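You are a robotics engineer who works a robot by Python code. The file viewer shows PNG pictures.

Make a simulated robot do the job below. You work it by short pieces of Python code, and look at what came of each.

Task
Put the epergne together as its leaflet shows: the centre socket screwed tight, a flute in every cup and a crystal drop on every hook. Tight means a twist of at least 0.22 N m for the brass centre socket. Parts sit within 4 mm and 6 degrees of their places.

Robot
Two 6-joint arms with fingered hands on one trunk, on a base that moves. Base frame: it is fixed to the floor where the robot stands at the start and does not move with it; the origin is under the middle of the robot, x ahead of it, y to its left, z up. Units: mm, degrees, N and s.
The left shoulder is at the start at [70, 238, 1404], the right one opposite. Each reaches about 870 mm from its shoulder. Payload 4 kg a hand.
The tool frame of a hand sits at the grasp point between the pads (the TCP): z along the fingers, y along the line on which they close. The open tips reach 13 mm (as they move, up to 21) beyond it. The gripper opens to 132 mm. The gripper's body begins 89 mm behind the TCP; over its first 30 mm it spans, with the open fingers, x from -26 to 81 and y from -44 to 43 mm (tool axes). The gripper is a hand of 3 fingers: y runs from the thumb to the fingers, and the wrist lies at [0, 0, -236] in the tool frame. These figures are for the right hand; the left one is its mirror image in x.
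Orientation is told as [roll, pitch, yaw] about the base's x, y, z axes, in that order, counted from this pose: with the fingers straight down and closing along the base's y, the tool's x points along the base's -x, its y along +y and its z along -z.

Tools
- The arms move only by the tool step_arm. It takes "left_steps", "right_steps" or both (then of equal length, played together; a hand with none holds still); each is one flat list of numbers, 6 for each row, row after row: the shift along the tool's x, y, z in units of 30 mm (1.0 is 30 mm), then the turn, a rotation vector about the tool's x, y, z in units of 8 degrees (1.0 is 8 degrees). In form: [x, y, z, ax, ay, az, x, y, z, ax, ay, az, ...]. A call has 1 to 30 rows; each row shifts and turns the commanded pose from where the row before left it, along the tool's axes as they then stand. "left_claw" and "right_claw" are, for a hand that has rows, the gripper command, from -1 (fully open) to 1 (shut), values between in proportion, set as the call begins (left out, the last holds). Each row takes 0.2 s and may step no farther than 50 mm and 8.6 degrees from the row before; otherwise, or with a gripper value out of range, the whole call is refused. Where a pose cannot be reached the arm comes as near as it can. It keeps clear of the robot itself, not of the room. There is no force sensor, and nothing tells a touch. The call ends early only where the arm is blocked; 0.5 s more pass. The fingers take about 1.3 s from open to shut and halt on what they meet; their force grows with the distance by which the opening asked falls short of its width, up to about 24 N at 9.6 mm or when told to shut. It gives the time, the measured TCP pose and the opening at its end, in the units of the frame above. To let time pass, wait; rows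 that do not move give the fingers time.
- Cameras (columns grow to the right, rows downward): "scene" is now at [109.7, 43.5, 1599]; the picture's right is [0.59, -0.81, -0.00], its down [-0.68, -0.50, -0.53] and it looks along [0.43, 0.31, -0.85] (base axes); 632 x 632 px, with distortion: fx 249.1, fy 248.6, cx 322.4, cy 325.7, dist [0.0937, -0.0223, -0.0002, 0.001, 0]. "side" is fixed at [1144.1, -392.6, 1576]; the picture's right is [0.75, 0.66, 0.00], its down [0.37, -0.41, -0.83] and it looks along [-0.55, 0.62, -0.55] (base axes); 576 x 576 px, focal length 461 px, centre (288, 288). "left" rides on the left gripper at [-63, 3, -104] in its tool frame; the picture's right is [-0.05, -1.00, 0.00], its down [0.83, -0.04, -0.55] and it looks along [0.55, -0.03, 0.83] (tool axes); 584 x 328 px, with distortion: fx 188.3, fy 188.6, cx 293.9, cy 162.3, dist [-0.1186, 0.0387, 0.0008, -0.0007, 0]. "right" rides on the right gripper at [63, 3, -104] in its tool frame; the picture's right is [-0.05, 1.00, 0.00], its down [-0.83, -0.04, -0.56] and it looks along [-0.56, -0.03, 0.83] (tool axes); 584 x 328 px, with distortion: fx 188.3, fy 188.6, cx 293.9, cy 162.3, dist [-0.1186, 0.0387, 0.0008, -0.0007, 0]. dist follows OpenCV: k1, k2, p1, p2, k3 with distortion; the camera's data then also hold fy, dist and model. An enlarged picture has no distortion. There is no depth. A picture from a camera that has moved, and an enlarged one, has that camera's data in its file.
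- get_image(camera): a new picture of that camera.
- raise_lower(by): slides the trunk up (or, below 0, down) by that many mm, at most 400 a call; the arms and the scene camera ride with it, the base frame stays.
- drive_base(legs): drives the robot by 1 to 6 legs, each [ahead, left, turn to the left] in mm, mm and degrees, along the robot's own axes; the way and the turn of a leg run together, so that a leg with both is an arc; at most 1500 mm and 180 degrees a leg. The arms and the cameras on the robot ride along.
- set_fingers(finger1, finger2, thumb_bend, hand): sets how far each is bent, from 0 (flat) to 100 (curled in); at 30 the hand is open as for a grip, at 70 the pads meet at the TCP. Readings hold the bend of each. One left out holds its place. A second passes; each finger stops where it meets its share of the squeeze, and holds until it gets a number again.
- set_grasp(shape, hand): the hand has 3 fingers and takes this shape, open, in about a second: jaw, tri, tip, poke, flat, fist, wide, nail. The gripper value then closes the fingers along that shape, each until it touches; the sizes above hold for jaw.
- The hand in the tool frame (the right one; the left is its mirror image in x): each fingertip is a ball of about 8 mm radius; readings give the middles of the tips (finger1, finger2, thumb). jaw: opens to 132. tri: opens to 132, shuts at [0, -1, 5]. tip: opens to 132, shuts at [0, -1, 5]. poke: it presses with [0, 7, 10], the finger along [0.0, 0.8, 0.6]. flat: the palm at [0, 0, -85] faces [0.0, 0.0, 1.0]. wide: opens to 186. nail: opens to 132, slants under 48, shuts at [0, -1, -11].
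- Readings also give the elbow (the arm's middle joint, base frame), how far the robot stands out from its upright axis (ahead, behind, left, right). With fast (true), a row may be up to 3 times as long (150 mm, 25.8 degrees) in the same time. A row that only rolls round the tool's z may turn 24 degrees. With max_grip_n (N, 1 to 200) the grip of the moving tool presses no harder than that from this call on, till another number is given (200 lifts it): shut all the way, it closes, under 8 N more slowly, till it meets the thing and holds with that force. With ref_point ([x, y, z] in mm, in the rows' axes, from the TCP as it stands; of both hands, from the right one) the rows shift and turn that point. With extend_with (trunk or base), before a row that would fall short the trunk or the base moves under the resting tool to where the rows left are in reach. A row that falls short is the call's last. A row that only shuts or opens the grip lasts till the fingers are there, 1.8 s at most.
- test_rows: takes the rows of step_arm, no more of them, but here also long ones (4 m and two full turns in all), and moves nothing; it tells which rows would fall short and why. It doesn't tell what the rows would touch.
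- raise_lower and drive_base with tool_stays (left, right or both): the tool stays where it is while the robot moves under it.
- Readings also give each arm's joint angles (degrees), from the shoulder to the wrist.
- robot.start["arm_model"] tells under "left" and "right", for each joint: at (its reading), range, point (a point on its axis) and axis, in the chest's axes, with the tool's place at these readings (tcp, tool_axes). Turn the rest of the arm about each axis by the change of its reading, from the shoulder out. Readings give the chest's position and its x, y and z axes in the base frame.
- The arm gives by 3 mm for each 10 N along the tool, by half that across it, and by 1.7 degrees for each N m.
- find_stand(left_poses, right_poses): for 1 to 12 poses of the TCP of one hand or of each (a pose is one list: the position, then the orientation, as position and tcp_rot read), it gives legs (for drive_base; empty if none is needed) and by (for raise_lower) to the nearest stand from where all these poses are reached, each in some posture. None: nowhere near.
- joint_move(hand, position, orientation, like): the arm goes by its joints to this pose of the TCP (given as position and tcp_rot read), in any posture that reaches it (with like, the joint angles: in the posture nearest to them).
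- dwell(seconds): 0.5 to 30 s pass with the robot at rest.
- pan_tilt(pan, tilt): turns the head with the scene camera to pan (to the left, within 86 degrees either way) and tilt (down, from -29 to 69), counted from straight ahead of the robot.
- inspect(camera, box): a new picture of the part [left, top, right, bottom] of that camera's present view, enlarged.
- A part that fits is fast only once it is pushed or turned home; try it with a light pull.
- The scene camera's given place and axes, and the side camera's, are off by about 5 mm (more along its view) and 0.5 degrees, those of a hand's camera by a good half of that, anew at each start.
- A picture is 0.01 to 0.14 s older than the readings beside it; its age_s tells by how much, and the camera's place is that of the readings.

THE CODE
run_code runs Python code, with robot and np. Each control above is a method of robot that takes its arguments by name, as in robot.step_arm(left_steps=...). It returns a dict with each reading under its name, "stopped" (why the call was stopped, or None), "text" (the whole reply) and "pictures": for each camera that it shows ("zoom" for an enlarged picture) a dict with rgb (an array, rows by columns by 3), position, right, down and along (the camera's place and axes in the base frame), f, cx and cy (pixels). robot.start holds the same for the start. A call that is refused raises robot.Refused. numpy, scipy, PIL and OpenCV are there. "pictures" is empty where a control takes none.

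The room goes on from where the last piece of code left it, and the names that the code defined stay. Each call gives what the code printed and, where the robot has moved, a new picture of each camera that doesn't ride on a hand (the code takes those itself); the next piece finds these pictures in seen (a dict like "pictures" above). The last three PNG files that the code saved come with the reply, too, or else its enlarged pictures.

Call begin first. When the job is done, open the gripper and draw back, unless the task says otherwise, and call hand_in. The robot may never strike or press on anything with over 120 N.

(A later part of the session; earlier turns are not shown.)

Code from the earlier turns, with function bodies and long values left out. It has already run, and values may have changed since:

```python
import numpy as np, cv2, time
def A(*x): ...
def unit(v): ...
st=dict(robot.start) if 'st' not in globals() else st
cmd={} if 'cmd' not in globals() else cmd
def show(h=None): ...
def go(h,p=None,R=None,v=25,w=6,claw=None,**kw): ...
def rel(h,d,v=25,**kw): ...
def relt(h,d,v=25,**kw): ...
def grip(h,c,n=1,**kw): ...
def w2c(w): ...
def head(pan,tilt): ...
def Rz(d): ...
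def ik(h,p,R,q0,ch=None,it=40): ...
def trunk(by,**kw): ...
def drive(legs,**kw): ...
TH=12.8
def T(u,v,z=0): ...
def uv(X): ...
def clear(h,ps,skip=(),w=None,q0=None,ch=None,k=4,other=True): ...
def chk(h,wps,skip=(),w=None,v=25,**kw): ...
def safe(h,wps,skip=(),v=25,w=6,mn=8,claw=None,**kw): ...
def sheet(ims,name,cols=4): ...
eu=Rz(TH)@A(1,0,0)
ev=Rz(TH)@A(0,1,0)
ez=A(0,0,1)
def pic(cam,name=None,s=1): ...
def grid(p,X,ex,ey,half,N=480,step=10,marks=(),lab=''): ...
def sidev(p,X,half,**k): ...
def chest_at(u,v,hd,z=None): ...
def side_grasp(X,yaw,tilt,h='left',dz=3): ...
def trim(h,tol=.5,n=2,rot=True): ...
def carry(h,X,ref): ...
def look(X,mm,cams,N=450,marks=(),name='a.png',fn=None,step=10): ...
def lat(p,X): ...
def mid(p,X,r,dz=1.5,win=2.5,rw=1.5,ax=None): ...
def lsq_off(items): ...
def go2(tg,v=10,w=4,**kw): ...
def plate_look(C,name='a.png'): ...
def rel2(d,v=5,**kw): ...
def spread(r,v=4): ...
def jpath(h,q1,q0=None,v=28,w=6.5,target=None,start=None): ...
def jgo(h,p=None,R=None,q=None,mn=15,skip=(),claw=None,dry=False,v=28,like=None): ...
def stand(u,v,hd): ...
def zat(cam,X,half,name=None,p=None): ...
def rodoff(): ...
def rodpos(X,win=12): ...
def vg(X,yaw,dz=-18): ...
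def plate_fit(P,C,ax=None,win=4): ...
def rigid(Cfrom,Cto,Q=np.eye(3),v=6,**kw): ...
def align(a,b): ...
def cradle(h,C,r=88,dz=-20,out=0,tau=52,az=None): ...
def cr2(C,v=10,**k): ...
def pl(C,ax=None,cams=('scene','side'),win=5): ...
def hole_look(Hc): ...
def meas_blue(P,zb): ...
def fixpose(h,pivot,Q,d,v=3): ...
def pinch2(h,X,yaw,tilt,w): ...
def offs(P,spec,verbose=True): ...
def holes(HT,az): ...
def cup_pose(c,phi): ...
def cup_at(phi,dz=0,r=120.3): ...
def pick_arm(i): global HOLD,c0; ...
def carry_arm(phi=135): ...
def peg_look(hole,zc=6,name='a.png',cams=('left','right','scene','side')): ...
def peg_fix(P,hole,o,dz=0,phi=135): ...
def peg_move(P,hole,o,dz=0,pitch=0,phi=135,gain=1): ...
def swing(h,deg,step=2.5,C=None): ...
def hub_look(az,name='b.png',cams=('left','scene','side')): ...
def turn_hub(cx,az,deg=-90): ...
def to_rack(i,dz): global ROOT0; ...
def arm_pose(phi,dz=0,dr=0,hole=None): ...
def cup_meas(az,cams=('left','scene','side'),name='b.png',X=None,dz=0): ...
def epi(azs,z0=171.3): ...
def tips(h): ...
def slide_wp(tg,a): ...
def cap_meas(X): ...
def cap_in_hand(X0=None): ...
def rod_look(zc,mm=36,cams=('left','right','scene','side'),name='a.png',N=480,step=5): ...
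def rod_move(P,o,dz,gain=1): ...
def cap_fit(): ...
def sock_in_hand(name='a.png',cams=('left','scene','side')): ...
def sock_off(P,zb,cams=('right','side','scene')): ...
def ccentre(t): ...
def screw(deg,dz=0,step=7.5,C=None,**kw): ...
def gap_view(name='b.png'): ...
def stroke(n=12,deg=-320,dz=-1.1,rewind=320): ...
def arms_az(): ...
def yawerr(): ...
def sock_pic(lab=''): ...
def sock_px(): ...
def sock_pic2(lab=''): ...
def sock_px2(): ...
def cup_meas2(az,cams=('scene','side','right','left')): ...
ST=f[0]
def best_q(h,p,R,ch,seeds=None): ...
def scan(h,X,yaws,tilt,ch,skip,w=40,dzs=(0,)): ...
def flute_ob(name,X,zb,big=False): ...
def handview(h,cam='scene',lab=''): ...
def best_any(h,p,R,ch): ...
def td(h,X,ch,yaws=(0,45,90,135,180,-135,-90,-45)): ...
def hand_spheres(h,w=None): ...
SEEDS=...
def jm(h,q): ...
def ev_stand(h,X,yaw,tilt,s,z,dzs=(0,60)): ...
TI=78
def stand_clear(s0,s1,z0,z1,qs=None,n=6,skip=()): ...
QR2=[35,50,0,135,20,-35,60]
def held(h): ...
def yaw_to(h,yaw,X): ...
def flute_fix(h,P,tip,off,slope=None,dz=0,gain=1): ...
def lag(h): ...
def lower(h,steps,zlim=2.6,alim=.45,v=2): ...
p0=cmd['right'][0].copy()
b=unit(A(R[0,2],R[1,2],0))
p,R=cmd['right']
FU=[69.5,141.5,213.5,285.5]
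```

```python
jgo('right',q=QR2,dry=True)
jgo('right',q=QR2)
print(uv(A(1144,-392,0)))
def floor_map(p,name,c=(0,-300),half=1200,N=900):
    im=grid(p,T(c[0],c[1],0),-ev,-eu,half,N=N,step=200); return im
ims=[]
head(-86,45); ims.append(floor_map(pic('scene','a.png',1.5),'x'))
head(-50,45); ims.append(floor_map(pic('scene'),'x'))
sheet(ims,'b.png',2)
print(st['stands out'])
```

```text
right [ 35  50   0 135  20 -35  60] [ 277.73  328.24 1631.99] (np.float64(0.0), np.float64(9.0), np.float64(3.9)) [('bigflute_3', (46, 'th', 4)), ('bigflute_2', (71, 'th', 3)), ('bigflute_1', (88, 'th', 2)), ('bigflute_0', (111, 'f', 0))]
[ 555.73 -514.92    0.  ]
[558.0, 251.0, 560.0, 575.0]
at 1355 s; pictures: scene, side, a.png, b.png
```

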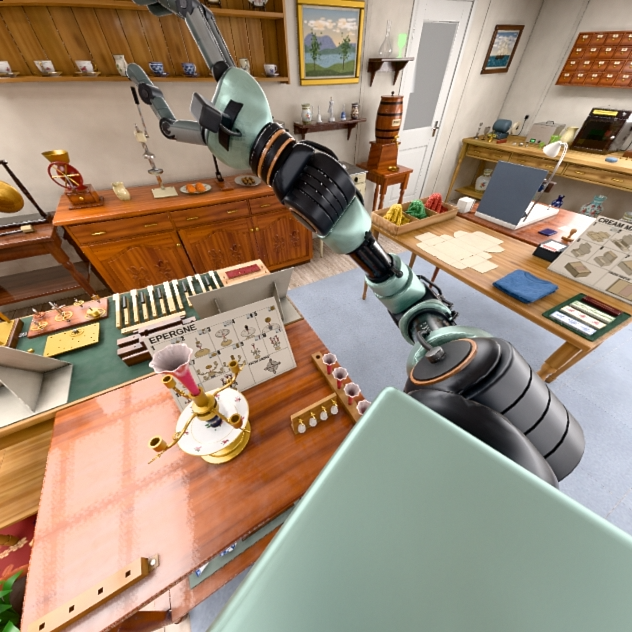

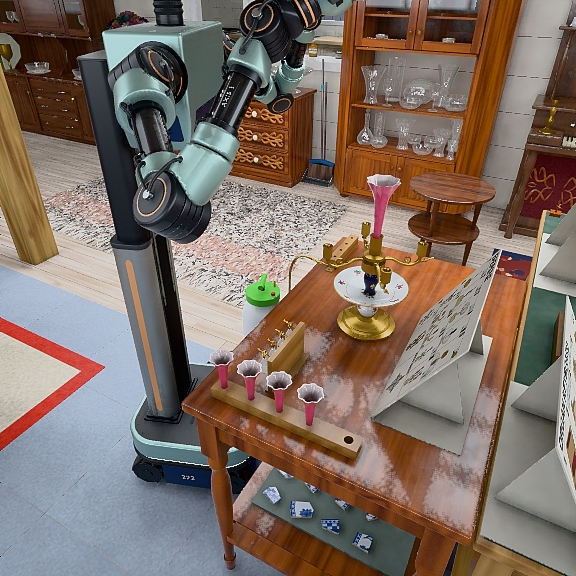

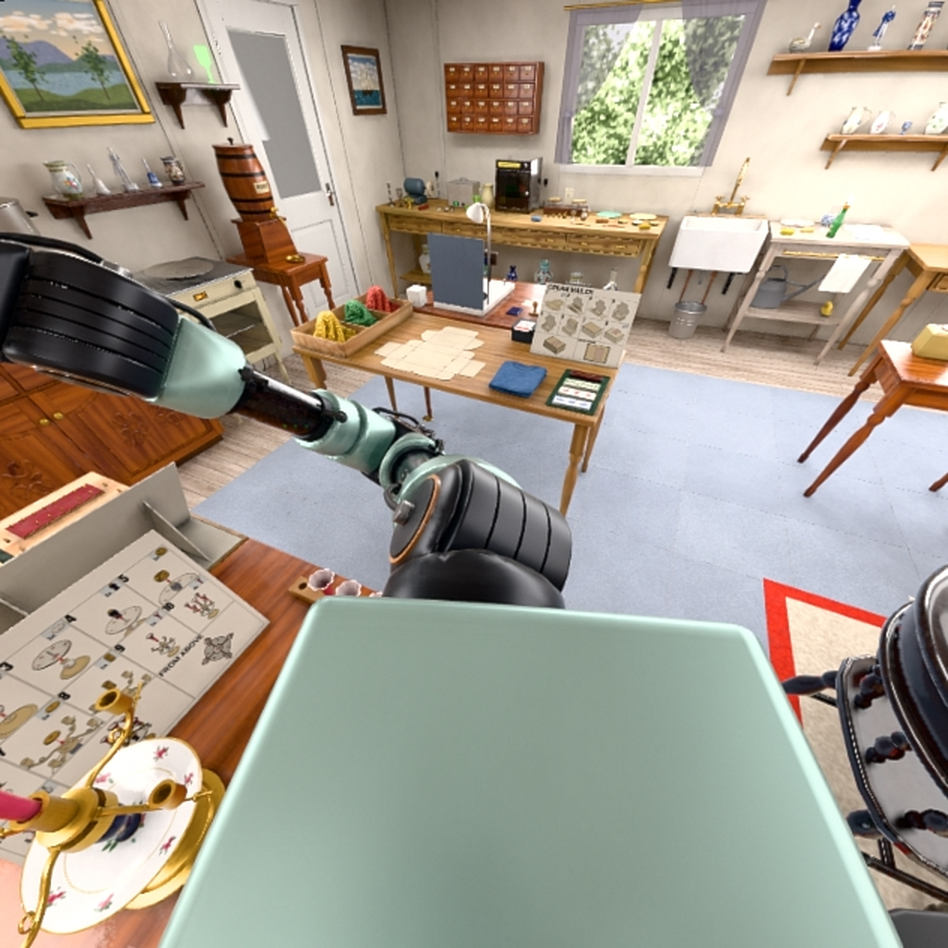

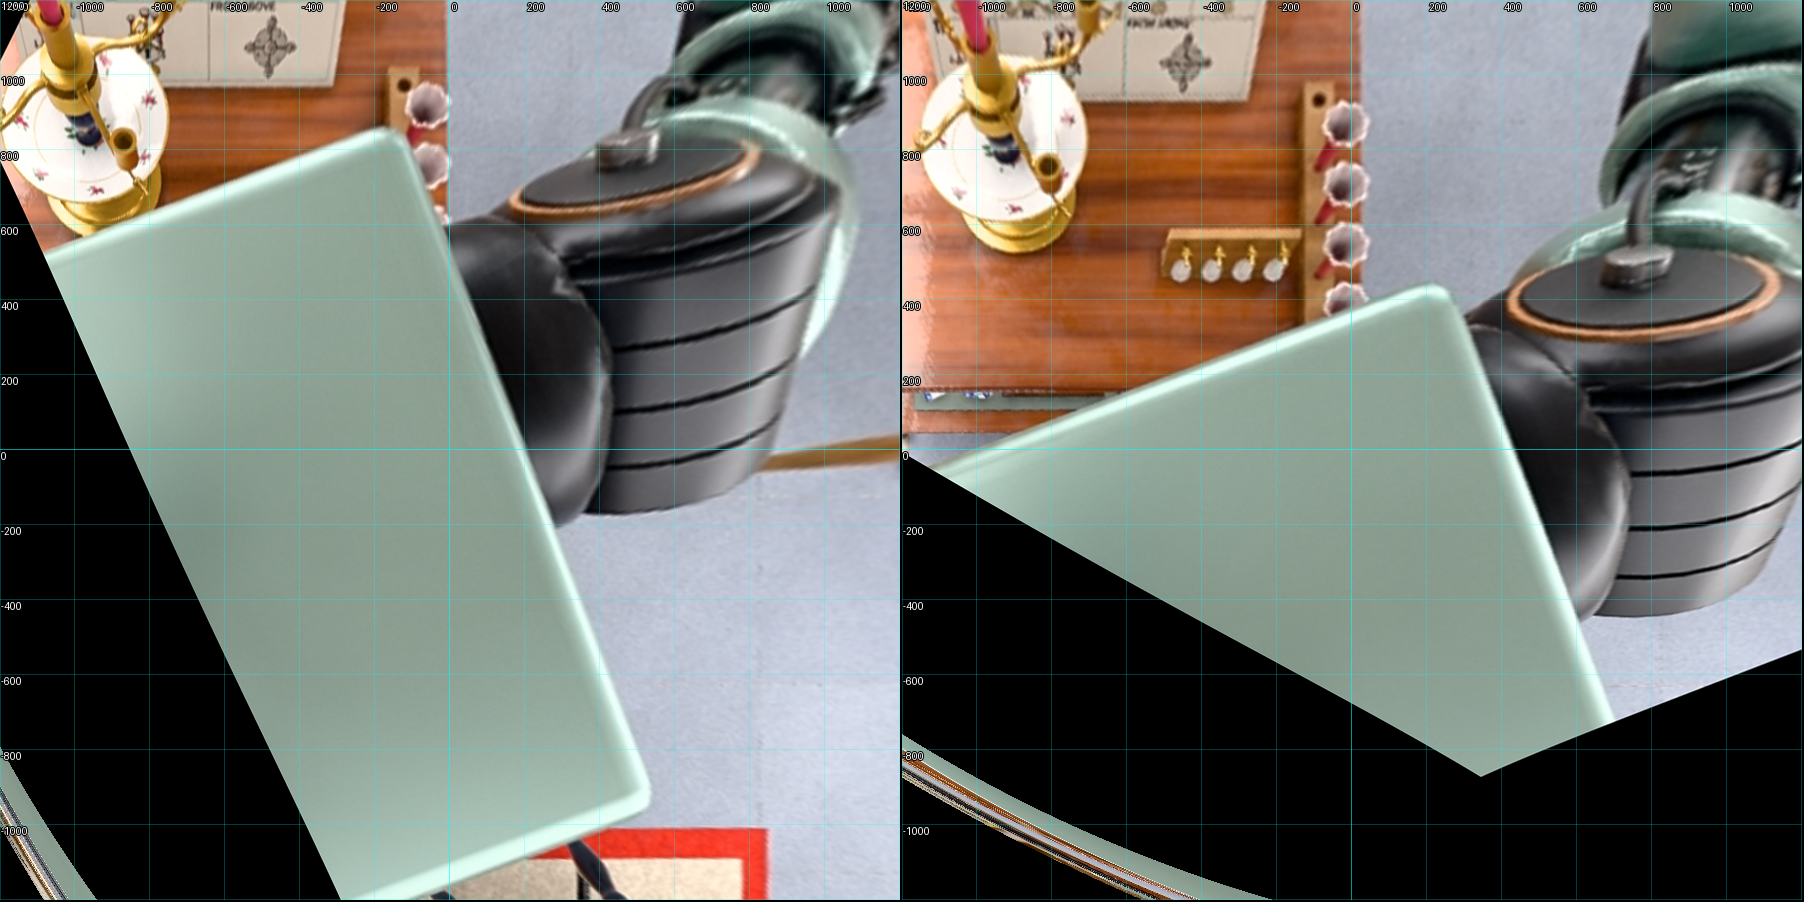

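```python
for s in [(150,-340,75),(220,-330,85)]:
  for z in (1280,1330):
    for i in (0,1):
        ch=chest_at(*s,z); row=[]
        for y in (20,30,40):
            e=ev_stand('left',T(FU[i],74.2,842),y,TI,s,z)
            if e is None: row.append((y,None)); continue
            p,R=side_grasp(T(FU[i],74.2,842),y,TI,'left',4)
            row.append((y,e[0],clear('left',[(p,R)],('flute0','flute%d'%i),w=42,q0=e[1],ch=ch,other=False,k=1)))
        print(s,z,i,row)
CU={32:(362.4,546.8),122:(197.1,585.6),212:(158.3,420.2),302:(323.4,381.4)}
for az in (32,122):
  for s in [(-270,380,0),(-290,300,0),(-290,230,0)]:
    for z in (1400,):
        ch=chest_at(*s,z); row=[]
        for y in (-30,-45,-60,-75):
            X=T(*CU[az],1062); e=ev_stand('left',X,y,TI,s,z)
            if e is None: row.append((y,None)); continue
            p,R=side_grasp(X,y,TI,'left',4)
            row.append((y,e[0],clear('left',[(p,R)],('E%dcup'%((az-32)//90),),w=42,q0=e[1],ch=ch,other=False,k=1)))
        print(az,s,z,row)
```

```text
(150, -340, 75) 1280 0 [(20, 31, [('fluterack', (17, 'f', 0))]), (30, 23, [('fluterack', (17, 'f', 0))]), (40, 15, [('fluterack', (17, 'f', 0))])]
(150, -340, 75) 1280 1 [(20, 24, [('drops', (10, 'f', 0))]), (30, 20, [('drops', (17, 'f', 0))]), (40, 13, [('fluterack', (16, 'f', 0))])]
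(150, -340, 75) 1330 0 [(20, 33, [('fluterack', (17, 'f', 0))]), (30, 30, [('fluterack', (17, 'f', 0))]), (40, 22, [('fluterack', (17, 'f', 0))])]
(150, -340, 75) 1330 1 [(20, 21, [('drops', (10, 'f', 0))]), (30, 18, [('drops', (17, 'f', 0))]), (40, 12, [('fluterack', (16, 'f', 0))])]
(220, -330, 85) 1280 0 [(20, 38, [('fluterack', (17, 'f', 0))]), (30, 32, [('fluterack', (17, 'f', 0))]), (40, 24, [('fluterack', (17, 'f', 0))])]
(220, -330, 85) 1280 1 [(20, 27, [('drops', (10, 'f', 0))]), (30, 24, [('drops', (17, 'f', 0))]), (40, 19, [('fluterack', (16, 'f', 0))])]
(220, -330, 85) 1330 0 [(20, 34, [('fluterack', (17, 'f', 0))]), (30, 33, [('fluterack', (17, 'f', 0))]), (40, 30, [('fluterack', (17, 'f', 0))])]
(220, -330, 85) 1330 1 [(20, 24, [('drops', (10, 'f', 0))]), (30, 21, [('drops', (17, 'f', 0))]), (40, 17, [('fluterack', (16, 'f', 0))])]
32 (-270, 380, 0) 1400 [(-30, 18, [('E1cup', (14, 'lump', 0))]), (-45, 25, [('rod', (45, 'th', 0))]), (-60, 27, [('E0h', (50, 'f', 0))]), (-75, 26, [('E0h', (50, 'f', 0))])]
32 (-290, 300, 0) 1400 [(-30, 30, [('E1cup', (14, 'lump', 0))]), (-45, 34, [('rod', (45, 'th', 0))]), (-60, 34, [('E0h', (50, 'f', 0))]), (-75, None)]
32 (-290, 230, 0) 1400 [(-30, 31, [('E1cup', (14, 'lump', 0))]), (-45, 41, [('rod', (45, 'th', 0))]), (-60, 34, [('E0h', (50, 'f', 0))]), (-75, None)]
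122 (-270, 380, 0) 1400 [(-30, 11, [('E1h', (57, 'f', 0))]), (-45, 16, [('E1h', (60, 'f', 0))]), (-60, 31, [('E1s', (60, 'f', 0))]), (-75, 41, [('E1s', (57, 'f', 0))])]
122 (-290, 300, 0) 1400 [(-30, None), (-45, None), (-60, 27, [('E1s', (60, 'f', 0))]), (-75, 32, [('E1s', (57, 'f', 0))])]
122 (-290, 230, 0) 1400 [(-30, None), (-45, None), (-60, 16, [('E1s', (60, 'f', 0))]), (-75, 23, [('E1s', (57, 'f', 0))])]
at 1355 s; pictures: none, as the robot has not moved
```

```python
def now(): 
    x,y,h=st['robot x, y, heading']; return (*uv(A(x,y,0))[:2],h-TH)
def route(wps,mn=40):
    s0=now(); z=st['chest position'][2]; legs=[]; c=A(*s0)
    for u,v,hd in wps:
        for nxt in (A(u,v,c[2]),A(u,v,hd)):
            if np.abs(nxt-c).max()<.6: continue
            k=stand_clear(c,nxt,z,z,n=8); m=min(k[h][1][0] for h in k)
            if m<mn: raise RuntimeError(f'{c} {nxt} {k}')
            d=Rz(-c[2])@A(nxt[0]-c[0],nxt[1]-c[1],0); legs.append([d[0],d[1],nxt[2]-c[2]]); c=nxt
    for i in range(0,len(legs),6):
        r=drive(legs[i:i+6])
        if r['stopped']: raise RuntimeError('drive stopped')
    print('stand',np.round(now(),1))
head(0,50)
route([(-350,-200,50),(-80,-420,85)])
pic('scene','a.png')
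route([(220,-335,85)])
```

```text
None [514.6, -448.8, 98.6]
stand [ -70.6 -430.9   85.8]
None [769.4, -286.1, 97.8]
stand [ 213.9 -328.7   85. ]
at 1369 s; pictures: scene, side, a.png
```

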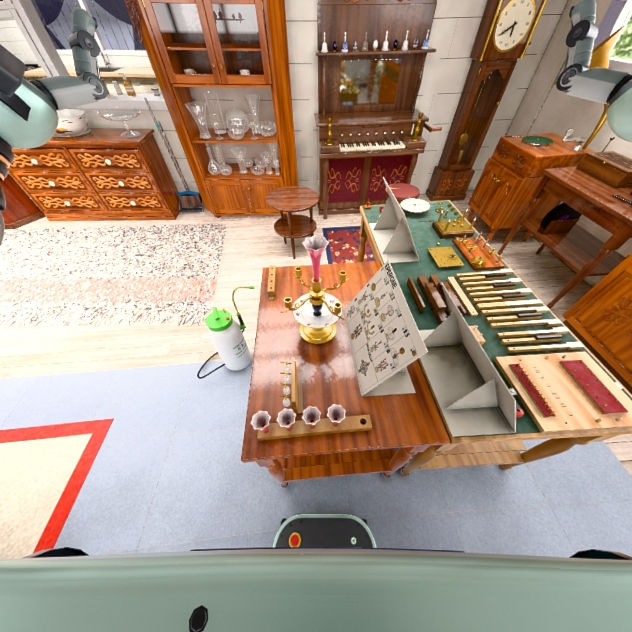

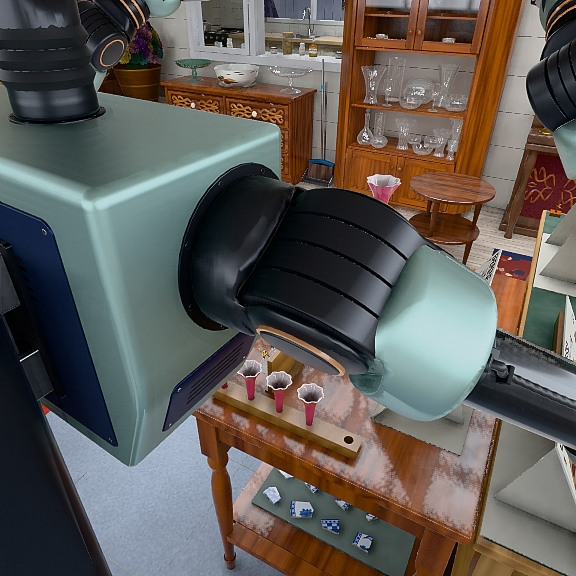

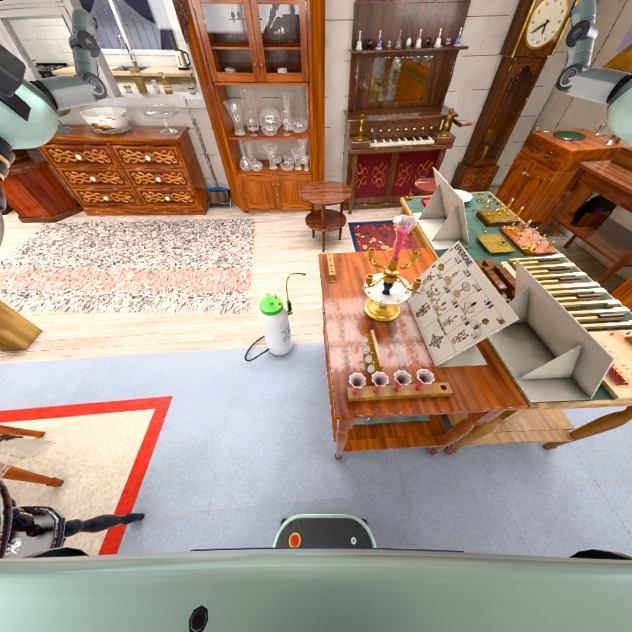

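```python
def pre_pick(h,X,yaw,zt,back=70,w=42,tilt=None):
    p,R=side_grasp(X,yaw,tilt or TI,h,4); b=unit(A(R[0,2],R[1,2],0)); s=now(); ch=chest_at(*s,zt)
    q=best_q(h,p,R,ch,SEEDS); q2,e=ik(h,p-b*back,R,q,ch); print('q',q.round(),q2.round(),e)
    z0=st['chest position'][2]
    k=stand_clear(s,s,z0,zt,{h:q2},n=14); print(k)
    jgo(h,q=q2,dry=True)
    return q2,k
q2,k=pre_pick('left',T(FU[0],74.2,842),30,1290,back=75)
```

```text
q [-27.  26.   0.  99. 115. -49. -15.] [-35.  39.   0.  97. 136. -50. -29.] 0.0006449919951744095
{'left': ('table', (43, 'f', 0)), 'right': ('leaflet', (298, 'fore', 0))}
left [-35.  39.   0.  97. 136. -50. -29.] [  2.12  35.41 964.56] (np.float64(0.1), np.float64(8.7), np.float64(3.3)) [('flute0_2', (70, 'f', 37)), ('flute0_1', (93, 'f', 37)), ('flute0_0', (109, 'f', 37)), ('flute1_2', (111, 'th', 33))]
at 1369 s; pictures: none, as the robot has not moved
```

```python
jgo('left',q=q2,claw=w2c(42),mn=40)
trunk(1290-st['chest position'][2]); head(18,52)
show('left'); print(uv(held('left')))
X0=T(FU[0],74.2,842)
P=look(X0,65,('left','scene','side'),N=600,name='b.png',fn=sidev)
print({c:mid(p,X0,9.3) for c,p in P.items()})
pic('left','a.png',2)
```

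```text
left [482.6  21.5 843.1] [ -1.3 -77.9  44.2] w 41.5 err [-0.7  0.6 -0.5] [0.02 0.01 0.1 ] q [-35.7, 38.9, 0.0, 97.0, 136.3, -49.4, -29.2]
[  5.76  36.8  842.26]
{'left': (np.float64(-0.85), np.float64(9.45), 99, 63), 'scene': (np.float64(-2.2), np.float64(10.4), 178, 23), 'side': (np.float64(0.7), np.float64(10.3), 7, 2)}
at 1381 s; pictures: scene, side, b.png, a.png
```

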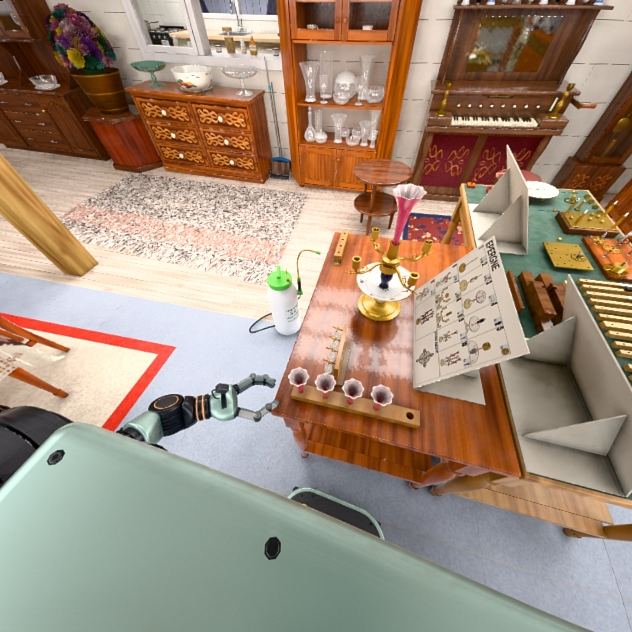

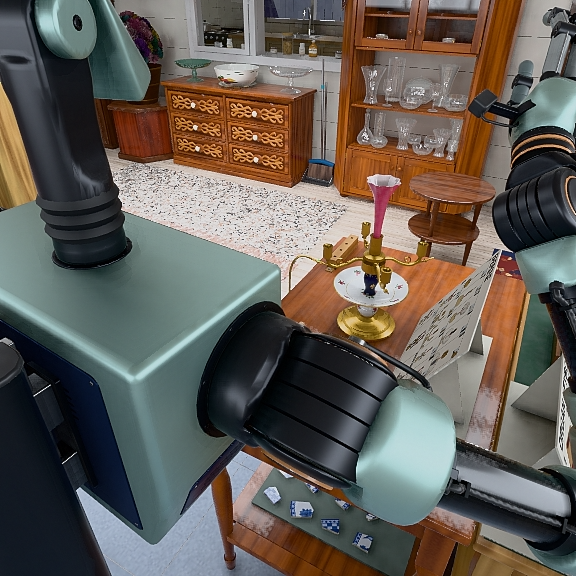

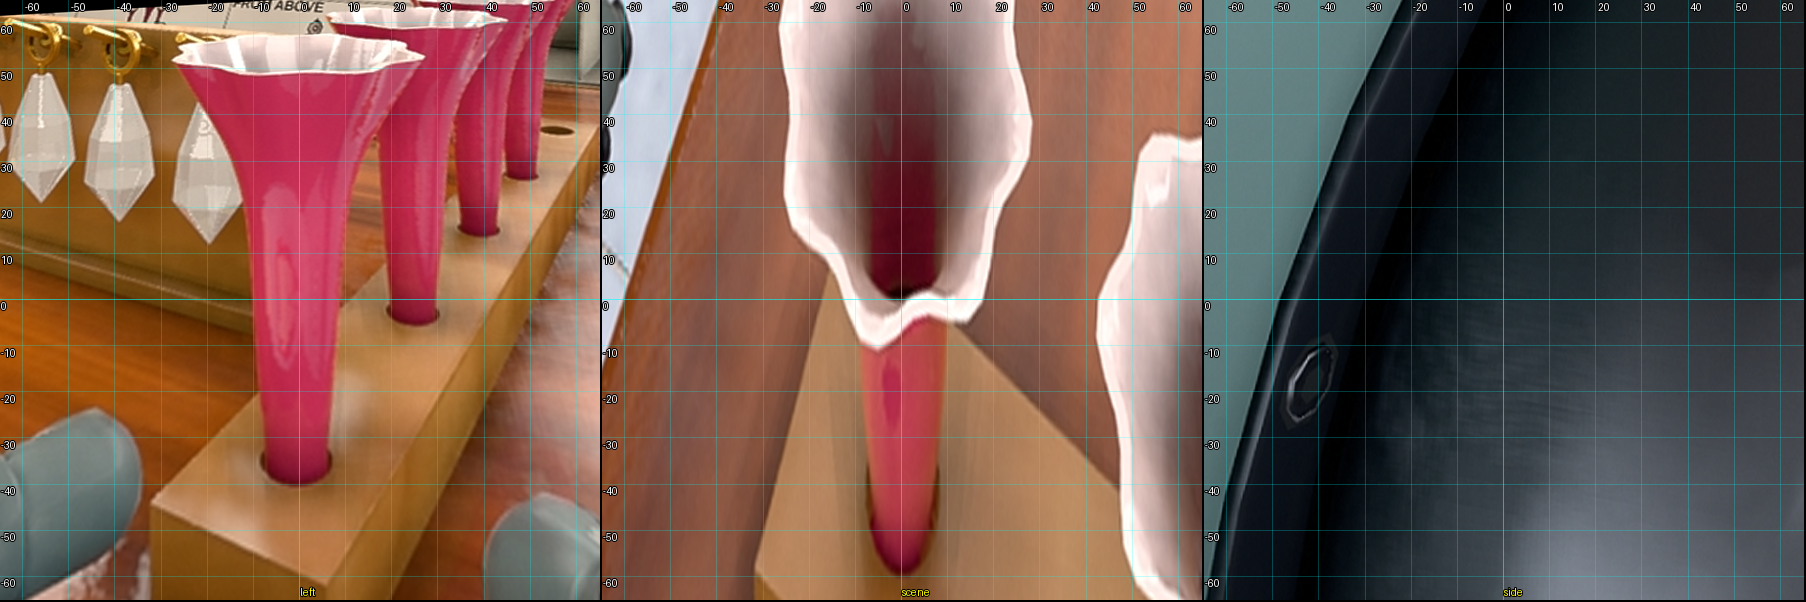

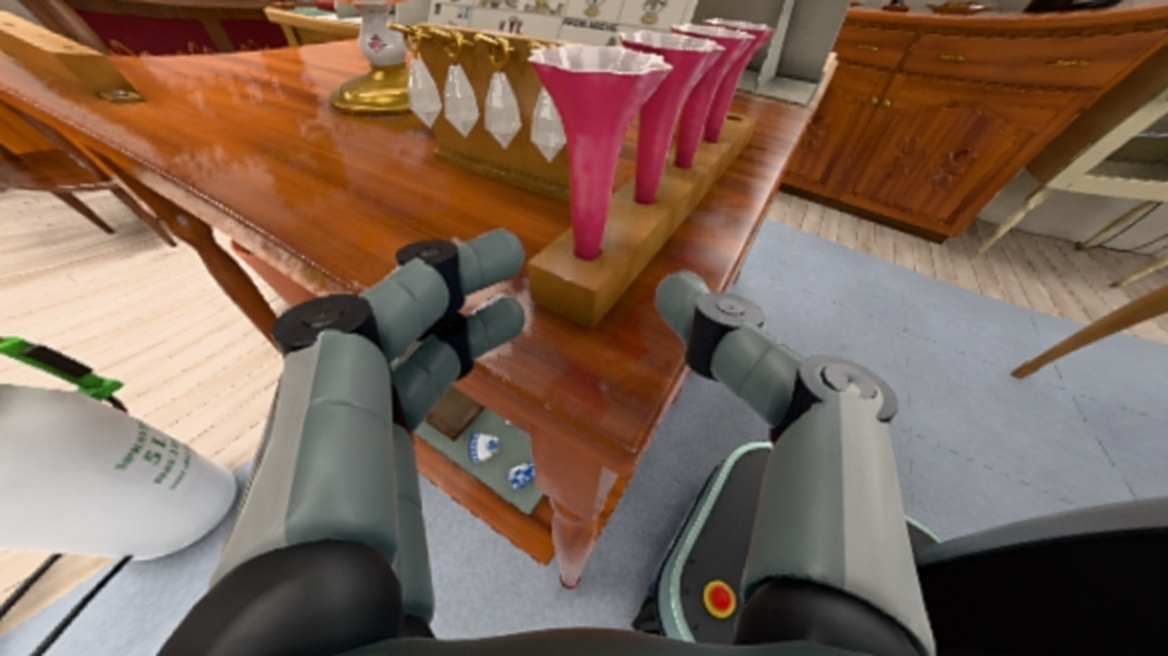

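```python
def approach(h,X,yaw,name,tilt=None):
    p,R=side_grasp(X,yaw,tilt or TI,h,4); p=p-R[:,1]*1.; b=unit(A(R[0,2],R[1,2],0))
    print(clear(h,[(p,R)],k=5))
    safe(h,[(p-b*55,R),(p,R)],skip=(name,),v=12,claw=w2c(40)); trim(h); show(h)
    print([uv(t).round(1) for t in tips(h)])
    return look(X,45,(h,'scene','side'),N=600,name='b.png',marks=list(tips(h)),step=5)
d,_=lsq_off([(lat(P['left'],X0),-.6),(lat(P['scene'],X0),.3)]); X0=T(FU[0],74.2,844)+d; print(uv(X0))
P=approach('left',X0,30,'flute0')
```

```text
[ 69.5   74.89 844.  ]
[('flute0_1', (5, 'f', 0)), ('flute0_0', (9, 'f', 0)), ('flute0_2', (12, 'f', 0)), ('fluterack', (18, 'f', 0)), ('flute1_2', (39, 'th', 0))]
left [538.4  72.2 845.4] [ -0.3 -78.4  42.8] w 39.7 err [1.41 0.17 0.57] [ 0.23 -0.34 -0.29] q [-27.4, 26.7, 0.0, 99.1, 116.0, -49.7, -15.6]
[array([ 60.3,  99.6, 856.1]), array([ 56.3,  97.6, 832.2]), array([ 85.9,  47.8, 845.2])]
at 1384 s; pictures: scene, side, b.png
```

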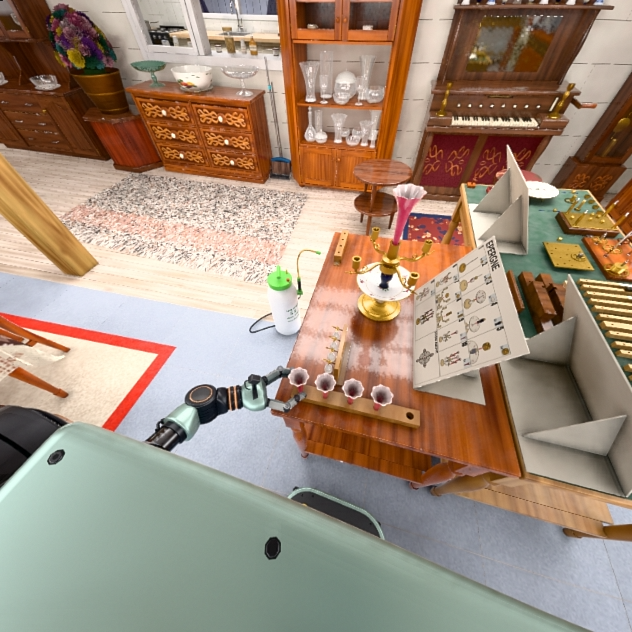

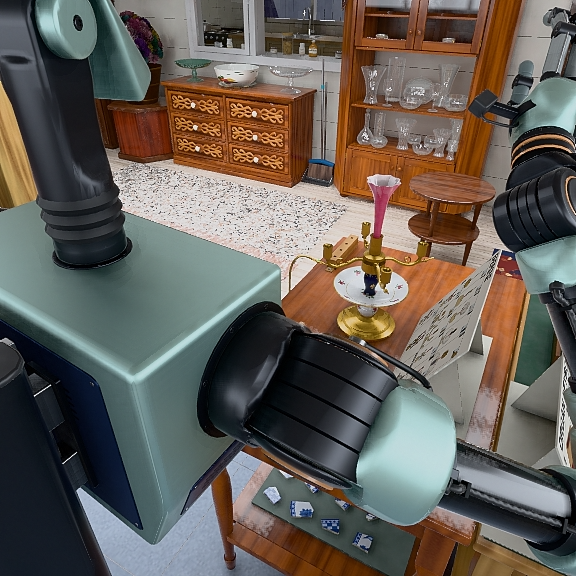

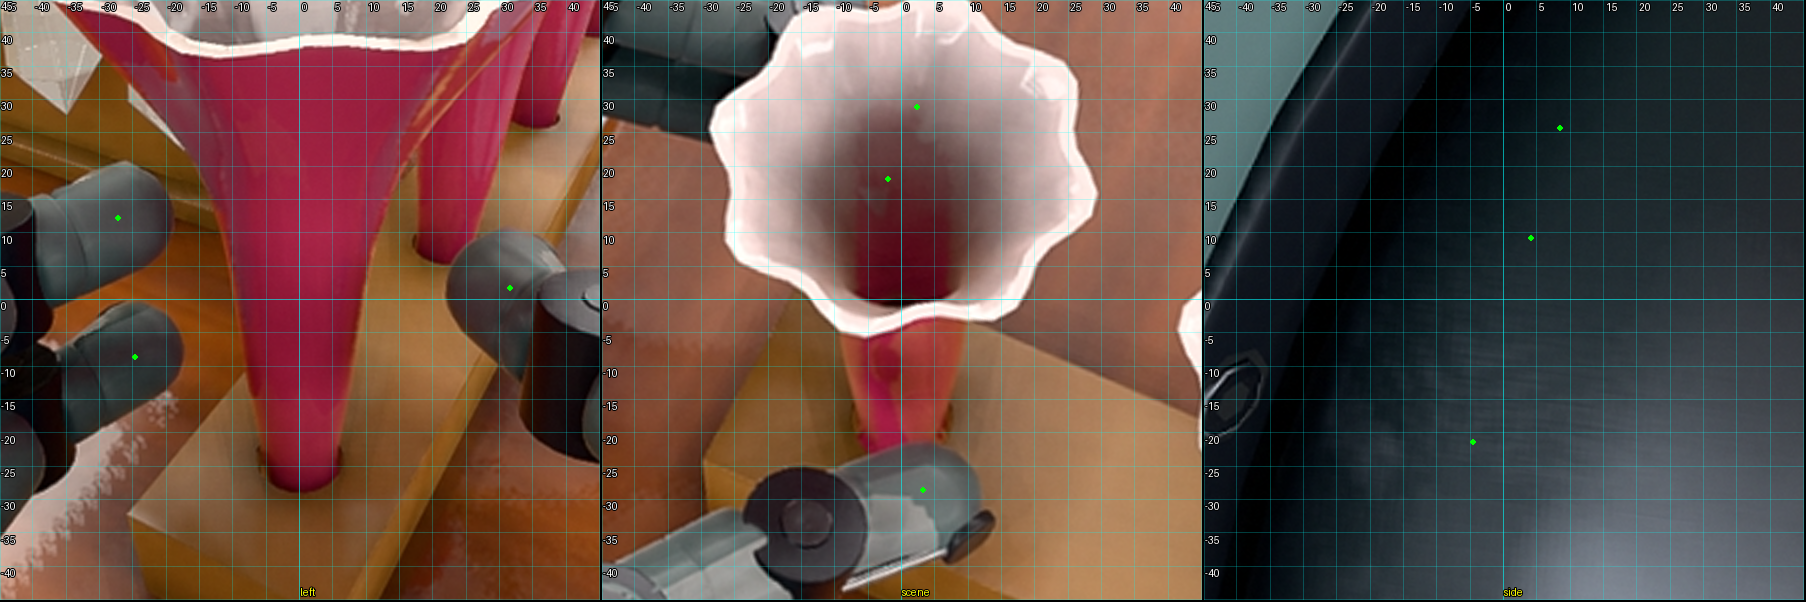

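```python
relt('left',A(0,1.6,-1.3),v=2)
def close_lift(h,X):
    grip(h,w2c(28),2,max_grip_n=6)
    grip(h,1,6,max_grip_n=6); print(st[h+'_width'],st[h+'_fingertips'])
    grip(h,1,3,max_grip_n=13); print(st[h+'_width'],st[h+'_fingertips']); show(h)
    rel(h,ez*10,v=3); show(h)
    return look(X,45,(h,'scene','side'),N=600,name='b.png',step=5)
P=close_lift('left',X0)
```

```text
18.5 [[-11.2, 15.8, 4.9], [11.6, 14.4, 4.6], [0.2, -18.3, 4.0]]
17.9 [[-11.2, 15.8, 4.9], [11.6, 14.4, 4.6], [-0.1, -17.4, 4.0]]
left [537.5  72.2 846.8] [ -0.2 -78.4  42.7] w 17.9 err [ 2.53 -0.14  1.7 ] [ 0.24 -0.32 -0.3 ] q [-27.3, 26.9, 0.0, 99.0, 116.2, -49.7, -15.5]
left [536.8  72.4 855.8] [ -0.3 -78.4  42.8] w 17.9 err [1.83 0.06 0.7 ] [ 0.23 -0.34 -0.29] q [-28.1, 28.2, 0.0, 101.0, 116.6, -48.6, -14.2]
at 1390 s; pictures: scene, side, b.png
```

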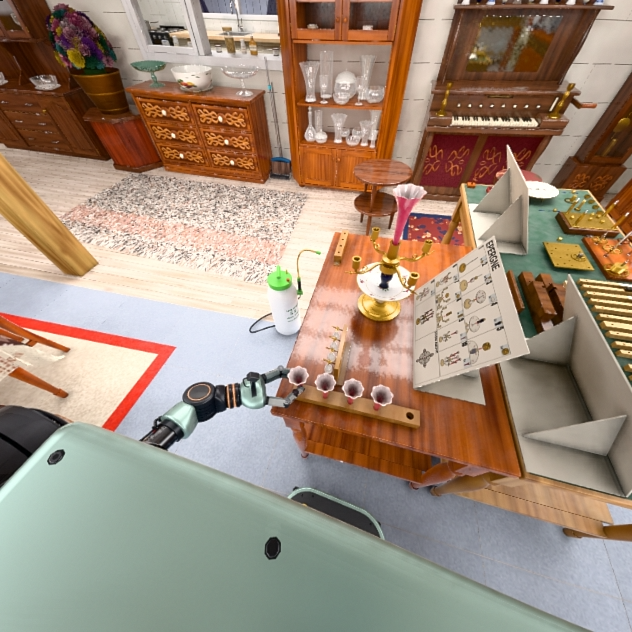

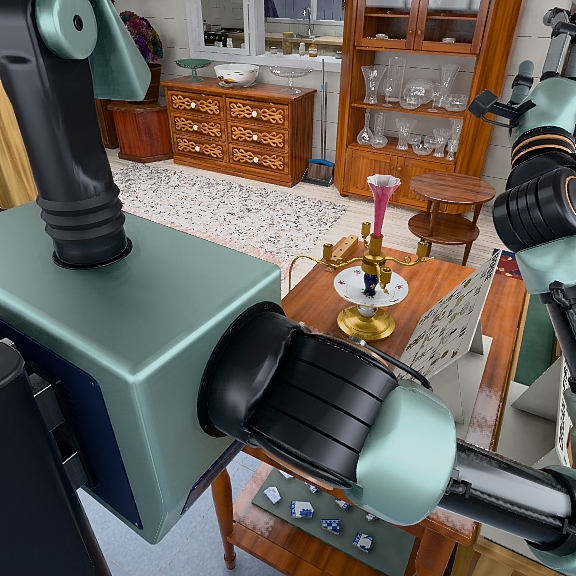

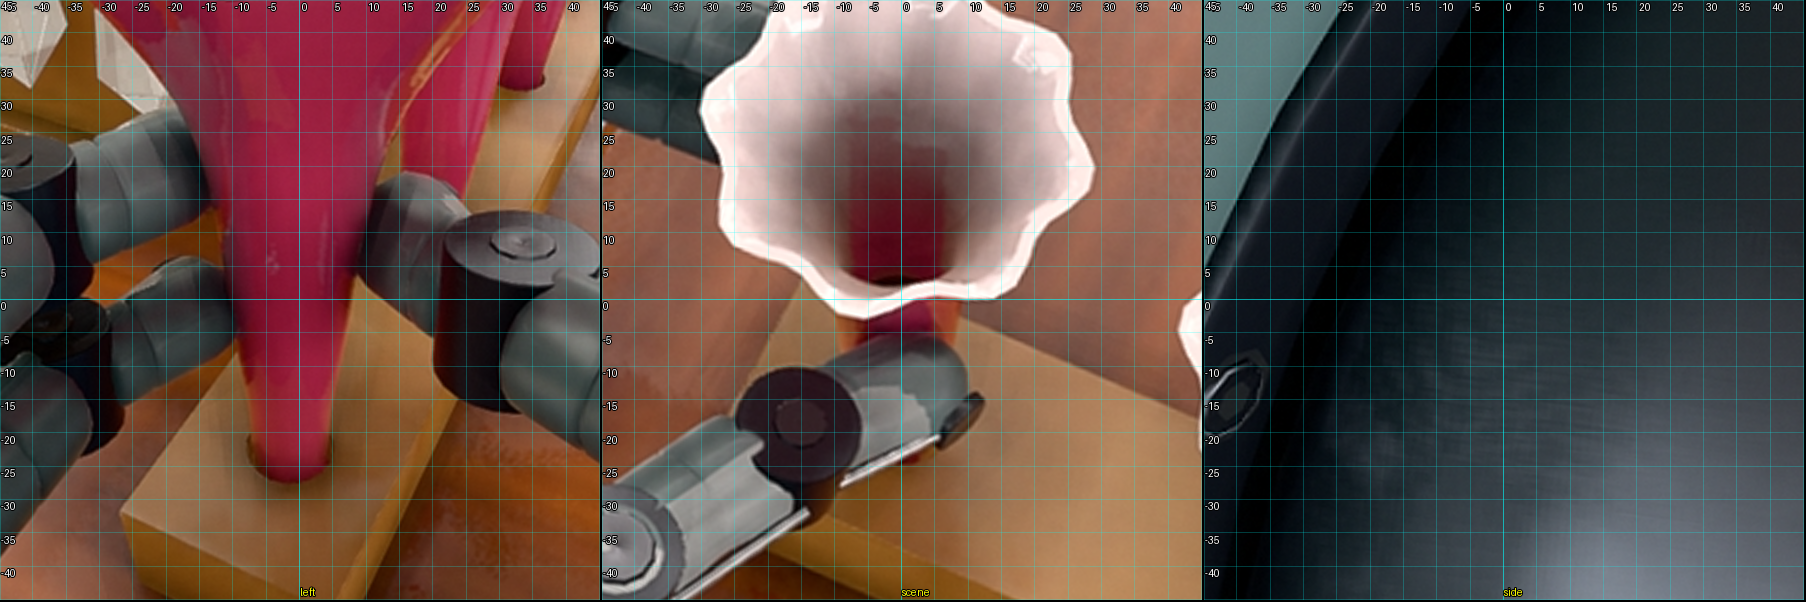

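```python
flute_ob('flute0',None,0)
rel('left',ez*20,v=4); safe('left',[(cmd['left'][0]+ez*90,None)],v=15)
trunk(1480-st['chest position'][2])
s=now(); c=T(s[0],s[1],0)+Rz(TH+s[2])@A(520,250,1300)
tg=yaw_to('left',s[2]-55,c); chk('left',[(cmd['left'][0]+ez*60,None),tg])
safe('left',[(cmd['left'][0]+ez*60,None),tg],v=20); show('left'); print(st['left_fingertips'])
P=look(held('left'),65,('left','scene','side'),N=600,name='b.png',fn=sidev)
```

```text
left q [ -8.  69.   0. 113. 136. -35.  18.] err 151.4 margin 0.0 jump 29.4 [('flute1_2', (251, 'f', 0)), ('drops', (260, 'f', 0)), ('flute1_1', (274, 'f', 0)), ('flute2_2', (275, 'f', 0))]
Traceback (most recent call last):
  File "code259", line 6, in <module>
    safe('left',[(cmd['left'][0]+ez*60,None),tg],v=20); show('left'); print(st['left_fingertips'])
    ~~~~^^^^^^^^^^^^^^^^^^^^^^^^^^^^^^^^^^^^^^^^^^^^^^
RuntimeError: left path not reachable by my model (array([ -8.37,  68.53,   0.  , 113.44, 135.53, -35.4 ,  18.26]), np.float64(151.6), np.float64(0.0), np.float64(29.4))
at 1396 s; pictures: scene, side
```

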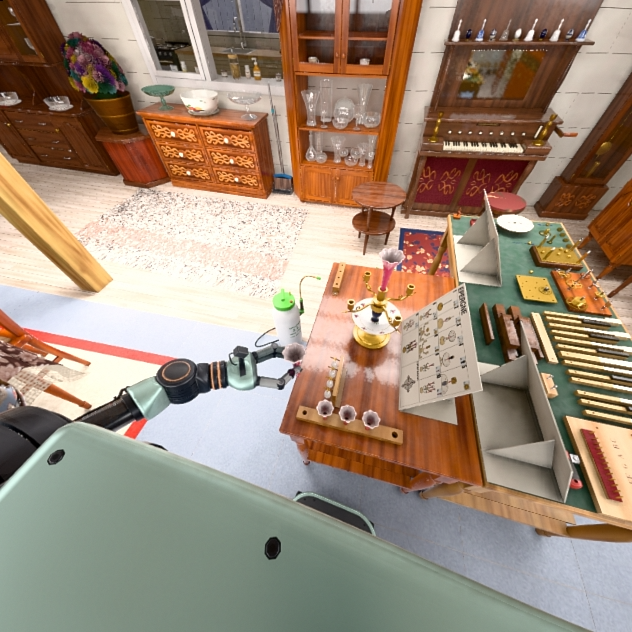

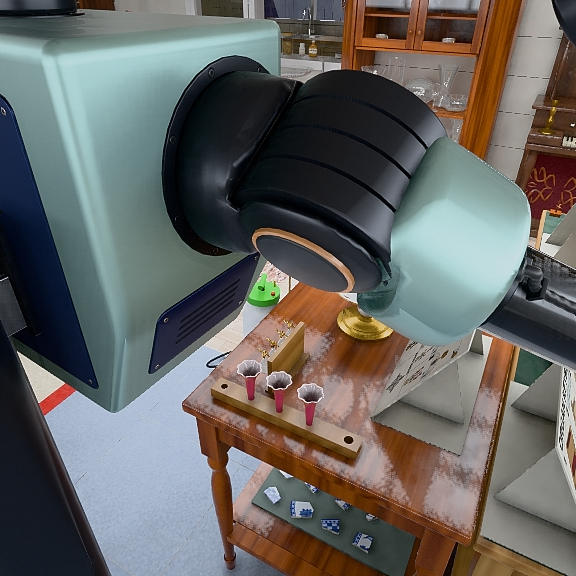

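```python
show('left'); print(uv(held('left')))
def relpt(a,l,z):
    s=now(); return T(s[0],s[1],0)+Rz(TH+s[2])@A(a,l,z)
for c in [(520,180,1180),(560,200,1200),(600,180,1250),(600,150,1300),(620,200,1300)]:
    tg=yaw_to('left',s[2]-55,relpt(*c)); print(c,uv(tg[0]).round()); chk('left',[tg])
```

```text
left [ 536.1   72.2 1152.9] [ -0.3 -78.2  42.8] w 17.9 err [0. 0. 0.] [0. 0. 0.] q [-36.4, 50.5, 0.0, 122.3, 129.2, -29.7, -6.2]
[  69.18   74.37 1152.08]
(520, 180, 1180) [  76.  203. 1181.]
left q [ -6.  33.   0. 107.  99. -50.  22.] err 0.0 margin 22.8 jump 7.3 [('E2cup', (239, 'f', 6)), ('flute1_2', (244, 'f', 0)), ('E2h', (250, 'f', 6)), ('drops', (251, 'f', 0))]
(560, 200, 1200) [  60.  245. 1201.]
left q [  3.  33.   0. 101.  99. -54.  24.] err 0.0 margin 22.7 jump 6.5 [('E2cup', (229, 'f', 8)), ('E2h', (243, 'f', 8)), ('flute1_2', (245, 'f', 0)), ('bigflute_3', (249, 'f', 8))]
(600, 180, 1250) [  83.  283. 1251.]
left q [ 13.  28.   0. 100.  90. -60.  34.] err 0.0 margin 22.3 jump 7.7 [('bigflute_3', (213, 'f', 10)), ('bigflute_2', (237, 'f', 10)), ('E2cup', (238, 'f', 10)), ('flute1_2', (246, 'f', 0))]
(600, 150, 1300) [ 113.  280. 1301.]
left q [ 17.  24.   0. 106.  82. -63.  45.] err 0.0 margin 21.8 jump 8.6 [('bigflute_3', (211, 'f', 11)), ('bigflute_2', (239, 'f', 11)), ('flute1_2', (248, 'f', 0)), ('drops', (255, 'f', 0))]
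(620, 200, 1300) [  65.  304. 1301.]
left q [ 20.  31.   0.  98.  91. -62.  39.] err 0.0 margin 22.1 jump 6.6 [('bigflute_3', (226, 'f', 12)), ('flute1_2', (248, 'f', 0)), ('drops', (255, 'f', 0)), ('bigflute_2', (255, 'f', 12))]
at 1396 s; pictures: none, as the robot has not moved
```

```python
def carry_pose(h,rel_yaw):
    s=now(); sg=1 if h=='left' else -1
    tg=yaw_to(h,s[2]+rel_yaw,relpt(630,sg*210,st['chest position'][2]-170)); chk(h,[tg]); safe(h,[tg],v=20)
carry_pose('left',-52); head(10,40)
P=look(held('left'),65,('left','scene'),N=600,name='b.png',fn=sidev)
route([(-80,-420,50),(-350,-200,0)])
route([(-290,280,0)]); show('left'); print(uv(held('left')),st['left_fingertips'])
```

```text
left q [ 21.  32.   0.  98.  89. -60.  42.] err 0.0 margin 22.0 jump 6.6 [('bigflute_3', (231, 'f', 12)), ('flute1_2', (248, 'f', 0)), ('drops', (256, 'f', 0)), ('bigflute_2', (259, 'f', 12))]
None [199.8, -284.3, 12.2]
stand [-341.1 -200.7   -0.6]
None [144.7, 190.7, 12.3]
stand [-289.6  274.7   -0.5]
left [ 714.7  539.  1307. ] [ -2.1 -78.  -37.4] w 17.0 err [0. 0. 0.] [0. 0. 0.] q [20.3, 31.8, 0.0, 98.8, 89.3, -60.2, 42.2]
[ 345.75  484.96 1306.17] [[-11.4, 14.9, 4.5], [12.3, 13.4, 5.4], [0.4, -16.5, 3.8]]
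at 1413 s; pictures: scene, side, b.png
```

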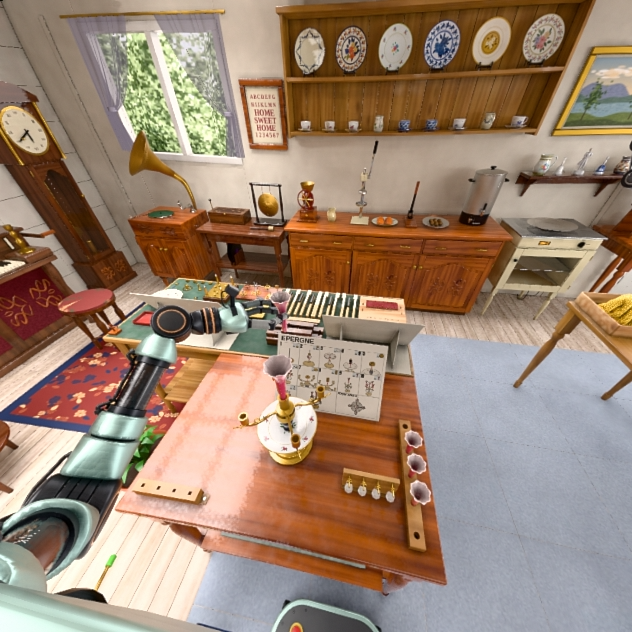

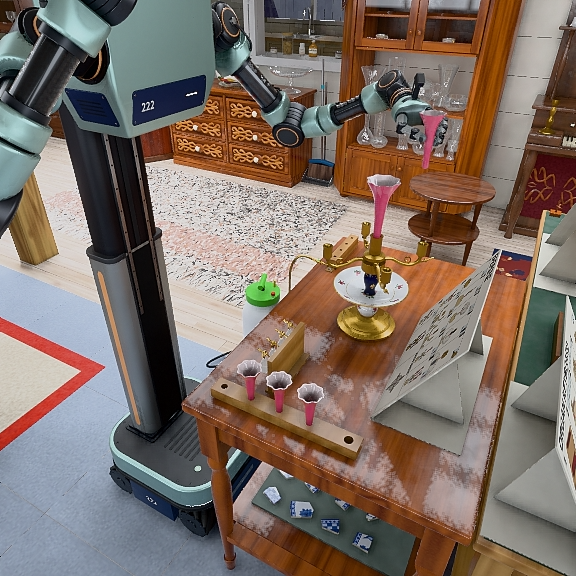

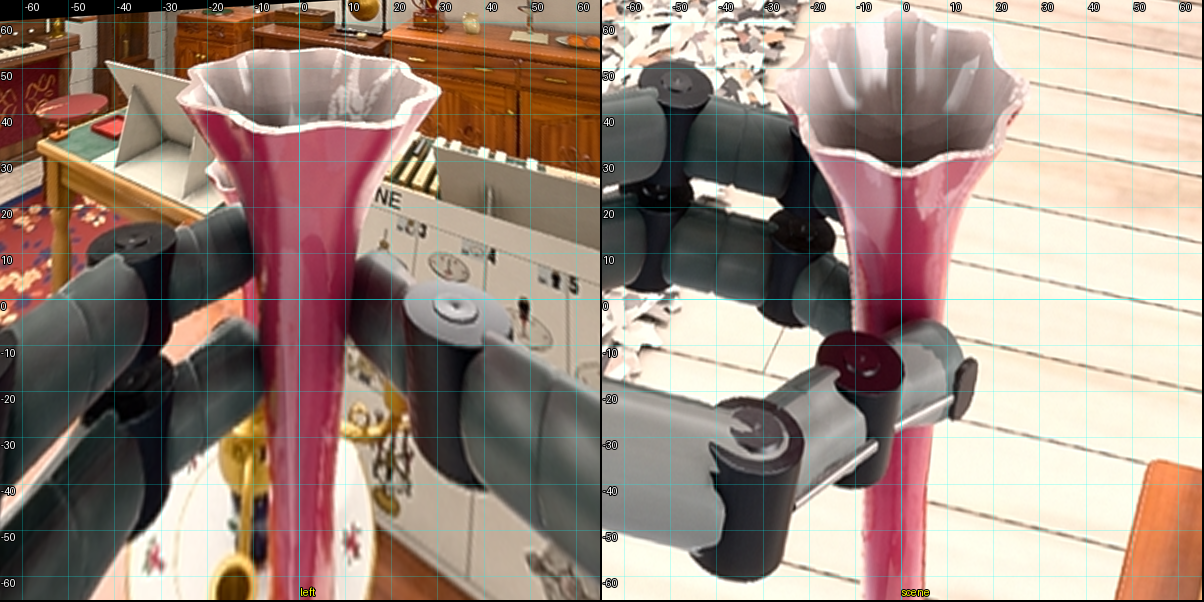

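```python
route([(-275,400,0)])
CT={az:T(*CU[az],1029.5) for az in CU}
tg=yaw_to('left',-55,CT[32]+ez*270); chk('left',[tg]); safe('left',[tg],v=20)
trunk(1410-st['chest position'][2]); head(10,48)
tg=yaw_to('left',-55,CT[32]+ez*82); chk('left',[tg]); safe('left',[tg],v=15); trim('left'); show('left'); print(uv(held('left')))
def cup_look(az,h,zc=75):
    P=look(CT[az]+ez*60,75,(h,'scene','side'),N=600,name='a.png',fn=sidev)
    return look(CT[az]+ez*6,28,(h,'scene','side'),N=600,name='b.png',step=5)
P2=cup_look(32,'left')
```

```text
None [133.6, 317.3, 12.1]
stand [-272.4  400.6   -0.7]
left q [ 22.  20.   0. 100.  79. -65.  43.] err 0.2 margin 29.7 jump 3.9 [('bigflute_3', (108, 'th', 3)), ('bigflute_2', (141, 'th', 3)), ('bigflute_1', (166, 'th', 3)), ('bigflute_0', (204, 'th', 3))]
left q [ 15.  17.   0.  87.  85. -60.  22.] err 0.2 margin 26.0 jump 4.5 [('bigflute_3', (30, 'th', 2)), ('bigflute_2', (49, 'th', 3)), ('bigflute_1', (58, 'th', 4)), ('E0cup', (61, 'f', 5))]
left [ 717.4  602.3 1113.4] [ -2.  -78.5 -40.2] w 17.3 err [ 0.05 -0.83  1.07] [-0.26 -0.44 -0.06] q [15.5, 16.5, 0.0, 86.7, 85.2, -60.2, 21.9]
[ 362.26  545.97 1112.6 ]
at 1422 s; pictures: scene, side, a.png, b.png
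```

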